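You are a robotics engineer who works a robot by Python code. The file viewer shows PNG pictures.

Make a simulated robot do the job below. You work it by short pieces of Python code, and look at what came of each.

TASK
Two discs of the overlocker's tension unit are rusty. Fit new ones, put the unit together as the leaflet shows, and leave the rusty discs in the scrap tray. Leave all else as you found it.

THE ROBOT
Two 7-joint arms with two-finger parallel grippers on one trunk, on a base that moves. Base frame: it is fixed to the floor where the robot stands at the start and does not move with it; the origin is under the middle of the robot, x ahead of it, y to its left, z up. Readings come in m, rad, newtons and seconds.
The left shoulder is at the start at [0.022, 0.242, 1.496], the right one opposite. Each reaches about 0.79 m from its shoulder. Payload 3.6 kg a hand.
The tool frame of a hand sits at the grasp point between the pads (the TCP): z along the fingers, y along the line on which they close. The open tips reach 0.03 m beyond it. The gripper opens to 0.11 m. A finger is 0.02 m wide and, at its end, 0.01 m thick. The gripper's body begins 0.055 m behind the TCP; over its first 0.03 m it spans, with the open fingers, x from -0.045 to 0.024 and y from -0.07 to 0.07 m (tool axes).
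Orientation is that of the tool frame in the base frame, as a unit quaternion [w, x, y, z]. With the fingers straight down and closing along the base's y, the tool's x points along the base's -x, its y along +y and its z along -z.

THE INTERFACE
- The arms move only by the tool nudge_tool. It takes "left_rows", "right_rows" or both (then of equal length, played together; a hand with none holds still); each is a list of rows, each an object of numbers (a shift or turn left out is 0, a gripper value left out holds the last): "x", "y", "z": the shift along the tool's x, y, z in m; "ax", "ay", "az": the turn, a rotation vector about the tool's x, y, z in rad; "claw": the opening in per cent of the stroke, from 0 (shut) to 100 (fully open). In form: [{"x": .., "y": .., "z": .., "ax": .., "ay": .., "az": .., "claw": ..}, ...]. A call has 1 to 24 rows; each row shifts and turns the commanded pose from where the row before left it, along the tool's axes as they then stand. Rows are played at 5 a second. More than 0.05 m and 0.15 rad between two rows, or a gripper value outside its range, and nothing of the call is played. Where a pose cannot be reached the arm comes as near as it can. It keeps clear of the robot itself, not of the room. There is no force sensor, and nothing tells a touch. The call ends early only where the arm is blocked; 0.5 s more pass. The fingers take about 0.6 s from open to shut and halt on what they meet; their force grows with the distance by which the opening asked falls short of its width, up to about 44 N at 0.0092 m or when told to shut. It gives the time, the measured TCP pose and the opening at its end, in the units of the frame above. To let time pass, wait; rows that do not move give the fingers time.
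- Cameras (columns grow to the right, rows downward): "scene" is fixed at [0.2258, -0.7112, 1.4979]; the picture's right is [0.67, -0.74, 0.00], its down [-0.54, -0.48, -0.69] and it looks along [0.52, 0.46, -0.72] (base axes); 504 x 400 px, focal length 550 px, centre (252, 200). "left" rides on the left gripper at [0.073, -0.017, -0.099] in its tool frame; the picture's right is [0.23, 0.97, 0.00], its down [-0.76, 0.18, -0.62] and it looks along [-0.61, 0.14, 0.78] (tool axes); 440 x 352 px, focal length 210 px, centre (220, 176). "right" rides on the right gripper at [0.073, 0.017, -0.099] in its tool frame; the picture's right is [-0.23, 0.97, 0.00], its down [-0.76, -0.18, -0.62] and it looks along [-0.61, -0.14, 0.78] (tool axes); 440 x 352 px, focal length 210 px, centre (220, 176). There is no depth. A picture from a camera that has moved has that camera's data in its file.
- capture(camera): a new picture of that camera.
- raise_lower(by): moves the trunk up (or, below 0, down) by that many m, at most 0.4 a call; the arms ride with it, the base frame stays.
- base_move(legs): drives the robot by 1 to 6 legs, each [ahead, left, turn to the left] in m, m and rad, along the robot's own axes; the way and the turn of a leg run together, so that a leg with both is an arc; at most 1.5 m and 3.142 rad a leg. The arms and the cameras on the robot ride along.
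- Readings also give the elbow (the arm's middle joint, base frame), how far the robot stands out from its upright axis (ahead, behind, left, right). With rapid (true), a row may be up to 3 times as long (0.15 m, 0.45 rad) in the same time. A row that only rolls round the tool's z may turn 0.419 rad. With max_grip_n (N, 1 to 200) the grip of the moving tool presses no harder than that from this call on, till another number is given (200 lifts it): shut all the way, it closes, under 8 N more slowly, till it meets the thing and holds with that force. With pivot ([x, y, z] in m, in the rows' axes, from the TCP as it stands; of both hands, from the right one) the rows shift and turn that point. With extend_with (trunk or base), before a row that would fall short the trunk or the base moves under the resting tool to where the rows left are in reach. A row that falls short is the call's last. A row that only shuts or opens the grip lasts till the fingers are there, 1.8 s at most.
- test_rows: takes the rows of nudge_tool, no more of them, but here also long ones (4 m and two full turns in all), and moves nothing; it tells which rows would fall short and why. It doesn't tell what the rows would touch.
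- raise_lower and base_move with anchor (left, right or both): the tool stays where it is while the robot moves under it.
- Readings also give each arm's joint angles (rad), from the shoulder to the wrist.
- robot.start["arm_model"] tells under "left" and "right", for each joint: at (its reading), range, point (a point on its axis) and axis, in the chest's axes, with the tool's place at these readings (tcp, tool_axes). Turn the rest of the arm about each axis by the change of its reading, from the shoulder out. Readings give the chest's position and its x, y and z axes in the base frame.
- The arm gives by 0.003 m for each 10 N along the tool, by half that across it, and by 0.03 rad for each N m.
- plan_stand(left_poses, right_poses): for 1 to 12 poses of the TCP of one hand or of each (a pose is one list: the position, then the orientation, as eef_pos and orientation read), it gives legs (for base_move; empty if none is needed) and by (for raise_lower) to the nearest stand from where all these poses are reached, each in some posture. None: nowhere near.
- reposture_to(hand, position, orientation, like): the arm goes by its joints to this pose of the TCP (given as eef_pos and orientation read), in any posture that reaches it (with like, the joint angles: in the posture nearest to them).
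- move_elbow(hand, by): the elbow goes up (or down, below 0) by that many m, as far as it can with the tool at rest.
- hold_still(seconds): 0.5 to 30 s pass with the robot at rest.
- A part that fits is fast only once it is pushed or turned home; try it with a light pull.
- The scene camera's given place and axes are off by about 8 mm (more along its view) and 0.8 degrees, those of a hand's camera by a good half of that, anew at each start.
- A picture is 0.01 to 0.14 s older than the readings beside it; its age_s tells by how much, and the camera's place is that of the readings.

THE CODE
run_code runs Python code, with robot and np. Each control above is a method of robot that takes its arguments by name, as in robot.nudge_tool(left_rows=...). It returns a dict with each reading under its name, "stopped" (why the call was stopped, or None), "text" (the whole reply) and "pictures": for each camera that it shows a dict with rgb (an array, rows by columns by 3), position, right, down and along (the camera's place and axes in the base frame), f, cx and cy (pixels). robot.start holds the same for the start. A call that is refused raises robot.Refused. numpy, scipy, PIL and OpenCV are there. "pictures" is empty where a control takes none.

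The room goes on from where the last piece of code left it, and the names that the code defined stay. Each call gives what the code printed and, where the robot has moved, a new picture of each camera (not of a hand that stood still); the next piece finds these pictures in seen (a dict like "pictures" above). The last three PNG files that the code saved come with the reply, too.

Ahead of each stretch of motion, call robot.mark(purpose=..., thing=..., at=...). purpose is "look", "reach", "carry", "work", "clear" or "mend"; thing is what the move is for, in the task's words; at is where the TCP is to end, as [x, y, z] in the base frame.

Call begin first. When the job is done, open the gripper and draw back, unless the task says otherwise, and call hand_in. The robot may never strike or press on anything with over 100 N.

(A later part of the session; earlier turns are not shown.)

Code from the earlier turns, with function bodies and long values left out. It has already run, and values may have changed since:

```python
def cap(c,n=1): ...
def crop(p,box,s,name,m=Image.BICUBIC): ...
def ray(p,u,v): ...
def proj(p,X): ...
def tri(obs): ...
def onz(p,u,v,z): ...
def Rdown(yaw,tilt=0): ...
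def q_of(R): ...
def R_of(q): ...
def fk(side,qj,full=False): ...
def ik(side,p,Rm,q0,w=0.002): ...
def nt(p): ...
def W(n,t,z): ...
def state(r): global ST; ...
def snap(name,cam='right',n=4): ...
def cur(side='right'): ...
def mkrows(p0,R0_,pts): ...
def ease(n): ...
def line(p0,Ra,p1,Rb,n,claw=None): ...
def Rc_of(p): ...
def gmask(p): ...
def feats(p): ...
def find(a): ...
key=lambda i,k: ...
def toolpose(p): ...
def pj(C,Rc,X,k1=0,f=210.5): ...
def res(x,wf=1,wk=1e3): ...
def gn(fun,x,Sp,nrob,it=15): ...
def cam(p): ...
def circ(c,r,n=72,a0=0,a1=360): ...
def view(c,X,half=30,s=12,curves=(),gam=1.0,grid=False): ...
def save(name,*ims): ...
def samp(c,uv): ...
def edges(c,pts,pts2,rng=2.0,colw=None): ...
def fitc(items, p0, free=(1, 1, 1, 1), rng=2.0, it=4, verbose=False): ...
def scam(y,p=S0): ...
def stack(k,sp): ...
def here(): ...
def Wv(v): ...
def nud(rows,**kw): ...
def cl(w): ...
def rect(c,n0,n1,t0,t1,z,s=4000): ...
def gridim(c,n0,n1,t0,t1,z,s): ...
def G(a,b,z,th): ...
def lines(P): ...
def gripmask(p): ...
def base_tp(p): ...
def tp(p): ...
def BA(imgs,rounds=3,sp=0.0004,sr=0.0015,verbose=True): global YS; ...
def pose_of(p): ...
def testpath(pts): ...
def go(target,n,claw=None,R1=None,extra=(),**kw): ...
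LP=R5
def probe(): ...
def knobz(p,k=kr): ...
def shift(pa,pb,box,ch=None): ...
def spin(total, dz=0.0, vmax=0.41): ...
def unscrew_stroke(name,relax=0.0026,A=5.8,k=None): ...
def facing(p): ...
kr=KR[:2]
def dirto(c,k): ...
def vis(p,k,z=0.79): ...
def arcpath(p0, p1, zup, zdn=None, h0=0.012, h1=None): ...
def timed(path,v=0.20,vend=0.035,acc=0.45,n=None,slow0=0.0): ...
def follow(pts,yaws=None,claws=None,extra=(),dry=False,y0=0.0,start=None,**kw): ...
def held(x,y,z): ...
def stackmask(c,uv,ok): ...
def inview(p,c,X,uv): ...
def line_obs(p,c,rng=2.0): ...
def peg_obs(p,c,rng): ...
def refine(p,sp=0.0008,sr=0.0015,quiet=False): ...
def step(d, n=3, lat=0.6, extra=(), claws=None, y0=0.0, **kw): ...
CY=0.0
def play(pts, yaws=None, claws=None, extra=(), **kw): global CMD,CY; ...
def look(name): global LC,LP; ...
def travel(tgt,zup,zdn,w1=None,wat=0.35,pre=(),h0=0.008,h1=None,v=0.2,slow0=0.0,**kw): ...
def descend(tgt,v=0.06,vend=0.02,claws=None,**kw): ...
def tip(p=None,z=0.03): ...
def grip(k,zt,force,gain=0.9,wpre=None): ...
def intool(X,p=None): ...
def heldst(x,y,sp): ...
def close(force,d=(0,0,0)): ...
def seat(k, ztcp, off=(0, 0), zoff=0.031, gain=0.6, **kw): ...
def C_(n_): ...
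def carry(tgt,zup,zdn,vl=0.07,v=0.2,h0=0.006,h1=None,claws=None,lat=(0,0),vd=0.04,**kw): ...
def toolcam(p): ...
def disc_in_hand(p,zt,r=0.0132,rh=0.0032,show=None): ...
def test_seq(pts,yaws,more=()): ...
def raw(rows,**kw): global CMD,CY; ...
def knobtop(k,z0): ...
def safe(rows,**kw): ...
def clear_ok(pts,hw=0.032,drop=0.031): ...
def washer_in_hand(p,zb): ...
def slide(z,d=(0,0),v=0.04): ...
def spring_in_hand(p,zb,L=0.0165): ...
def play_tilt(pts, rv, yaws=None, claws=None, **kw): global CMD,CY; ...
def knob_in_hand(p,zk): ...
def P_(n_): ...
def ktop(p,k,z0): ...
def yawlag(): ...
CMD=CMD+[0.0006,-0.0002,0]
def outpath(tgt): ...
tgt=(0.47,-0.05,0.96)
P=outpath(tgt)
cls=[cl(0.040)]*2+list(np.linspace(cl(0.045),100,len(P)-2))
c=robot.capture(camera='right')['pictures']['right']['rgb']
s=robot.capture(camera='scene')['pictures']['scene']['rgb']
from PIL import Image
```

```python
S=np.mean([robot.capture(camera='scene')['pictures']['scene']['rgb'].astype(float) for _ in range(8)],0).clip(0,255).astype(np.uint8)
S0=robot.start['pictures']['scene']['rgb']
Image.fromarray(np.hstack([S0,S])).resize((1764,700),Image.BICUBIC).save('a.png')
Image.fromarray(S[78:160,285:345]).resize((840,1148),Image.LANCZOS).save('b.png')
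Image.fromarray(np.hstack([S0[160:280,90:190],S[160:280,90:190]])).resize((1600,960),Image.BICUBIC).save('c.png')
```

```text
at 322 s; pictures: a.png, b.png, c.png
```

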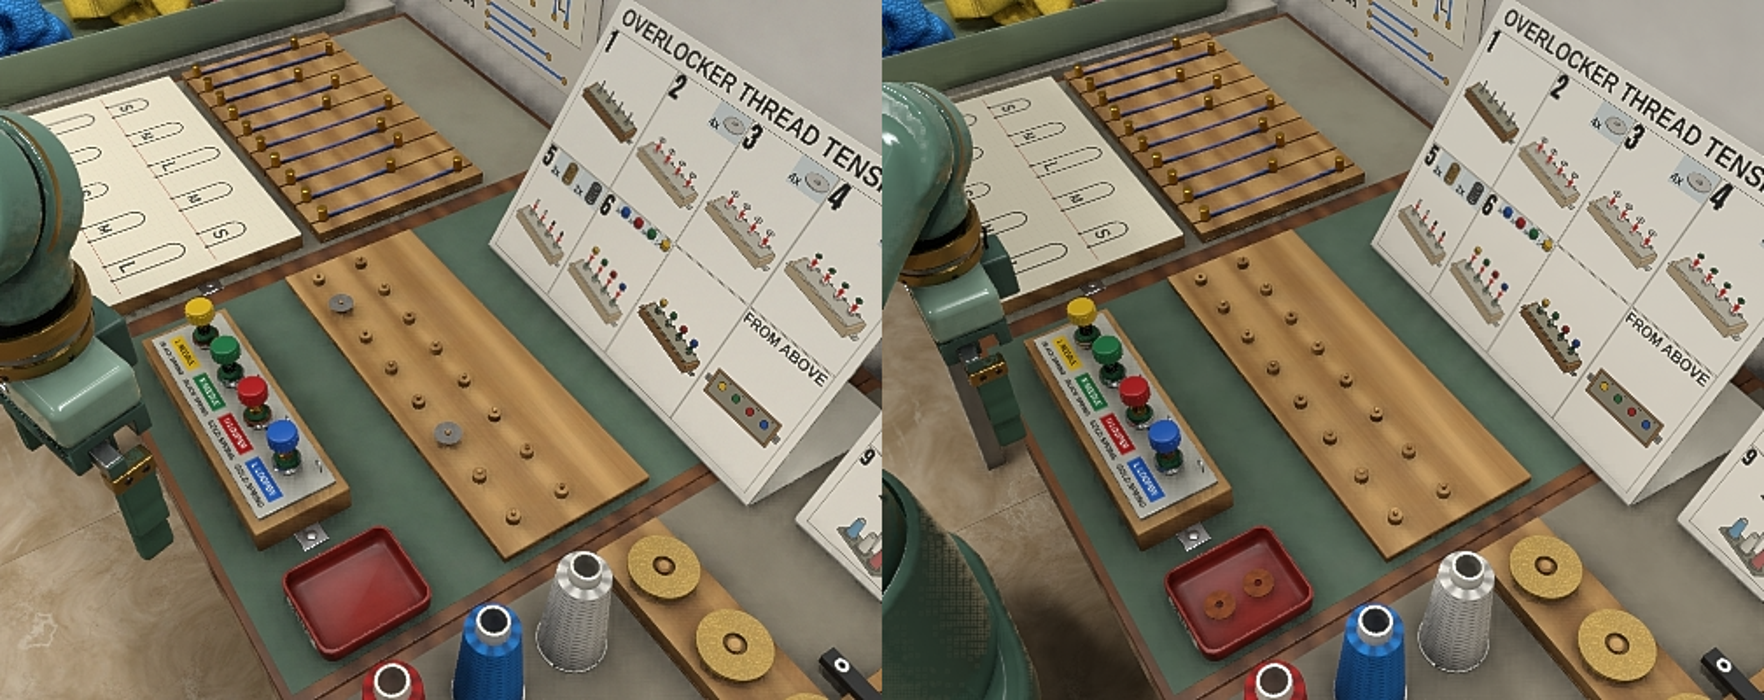

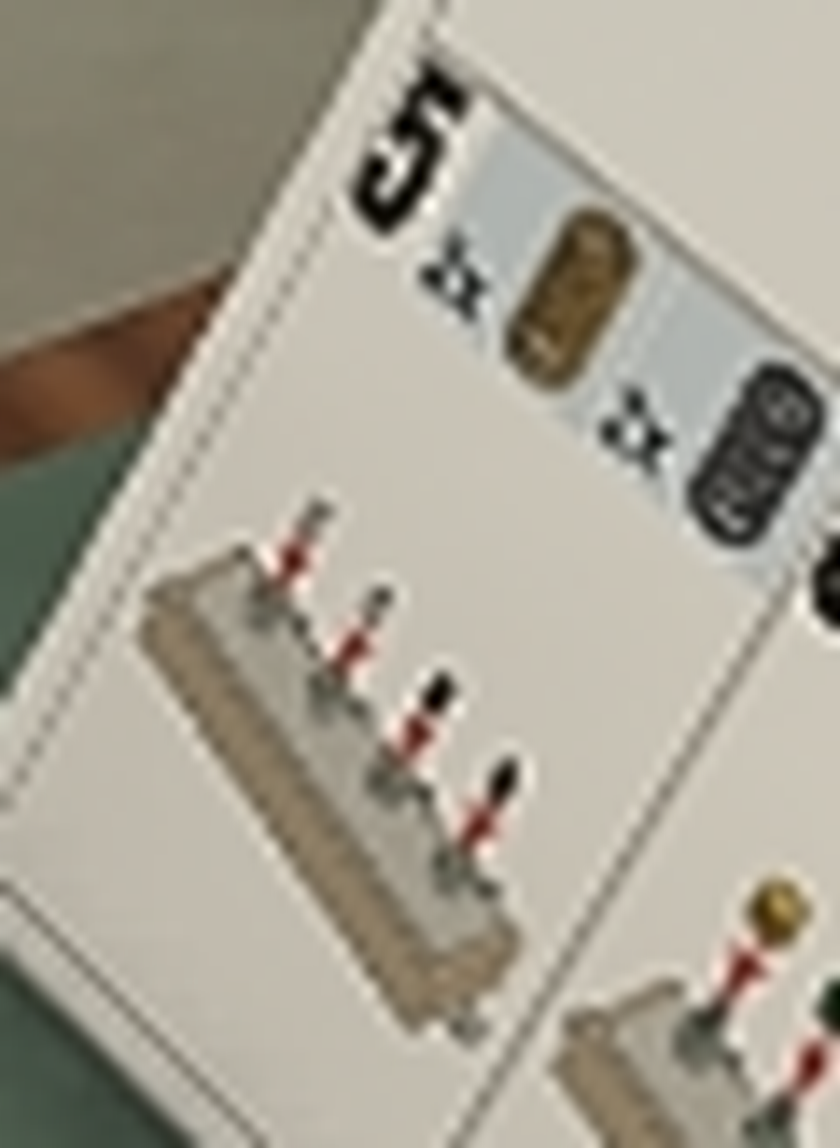

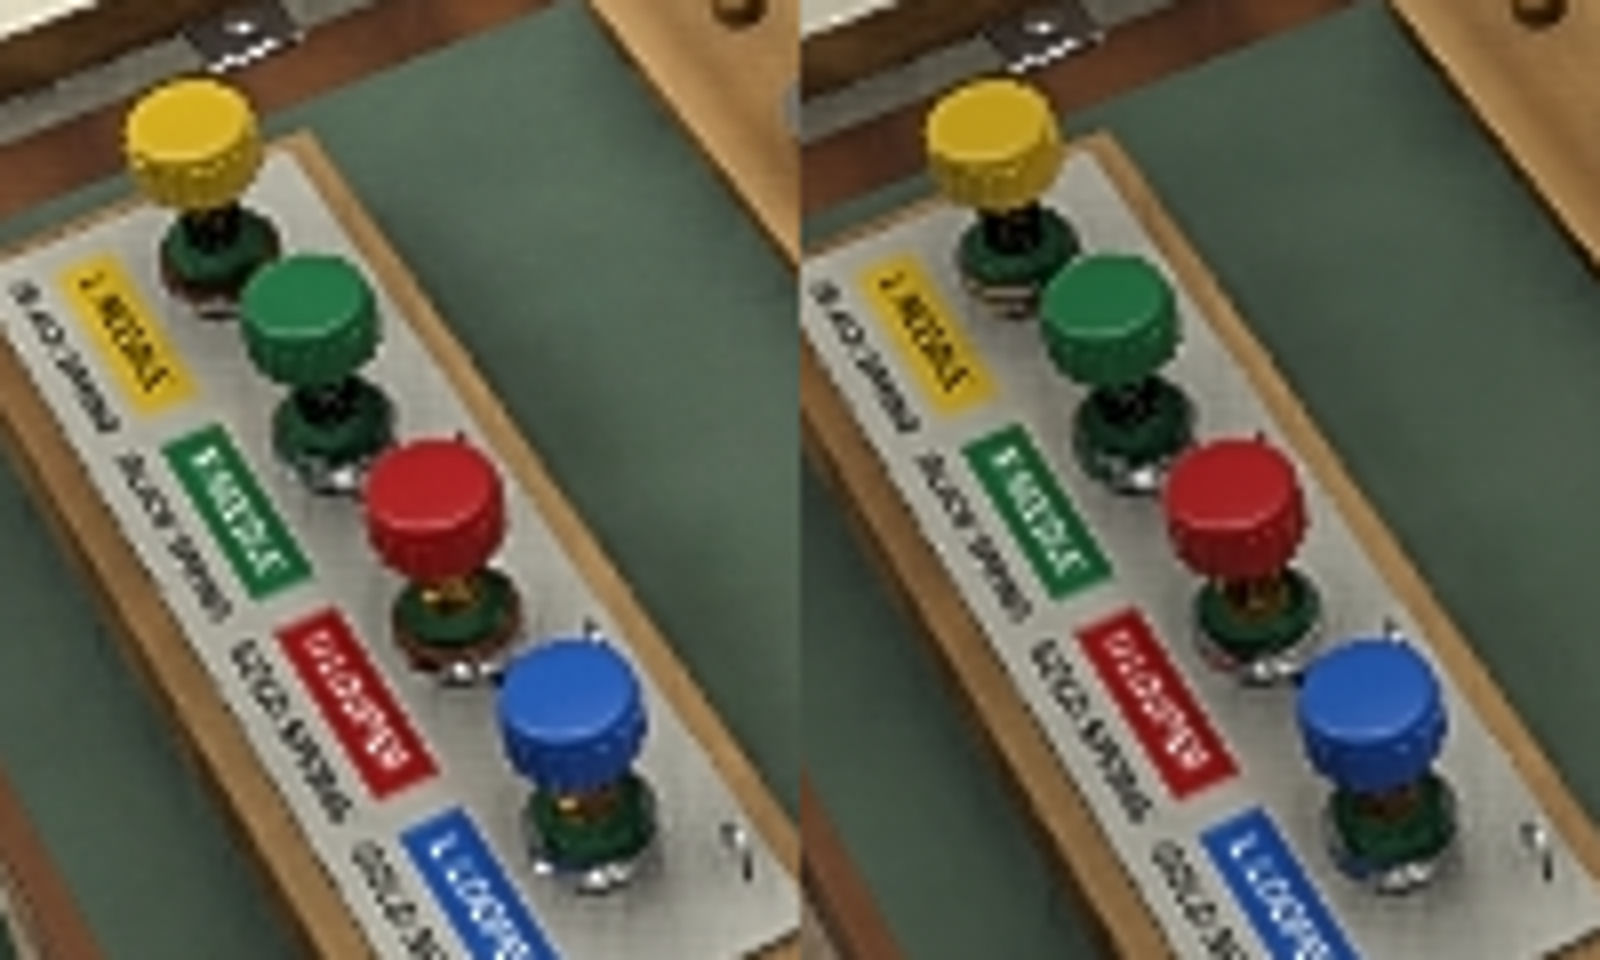

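Request:
hand_in()

```text
Handed in.
```

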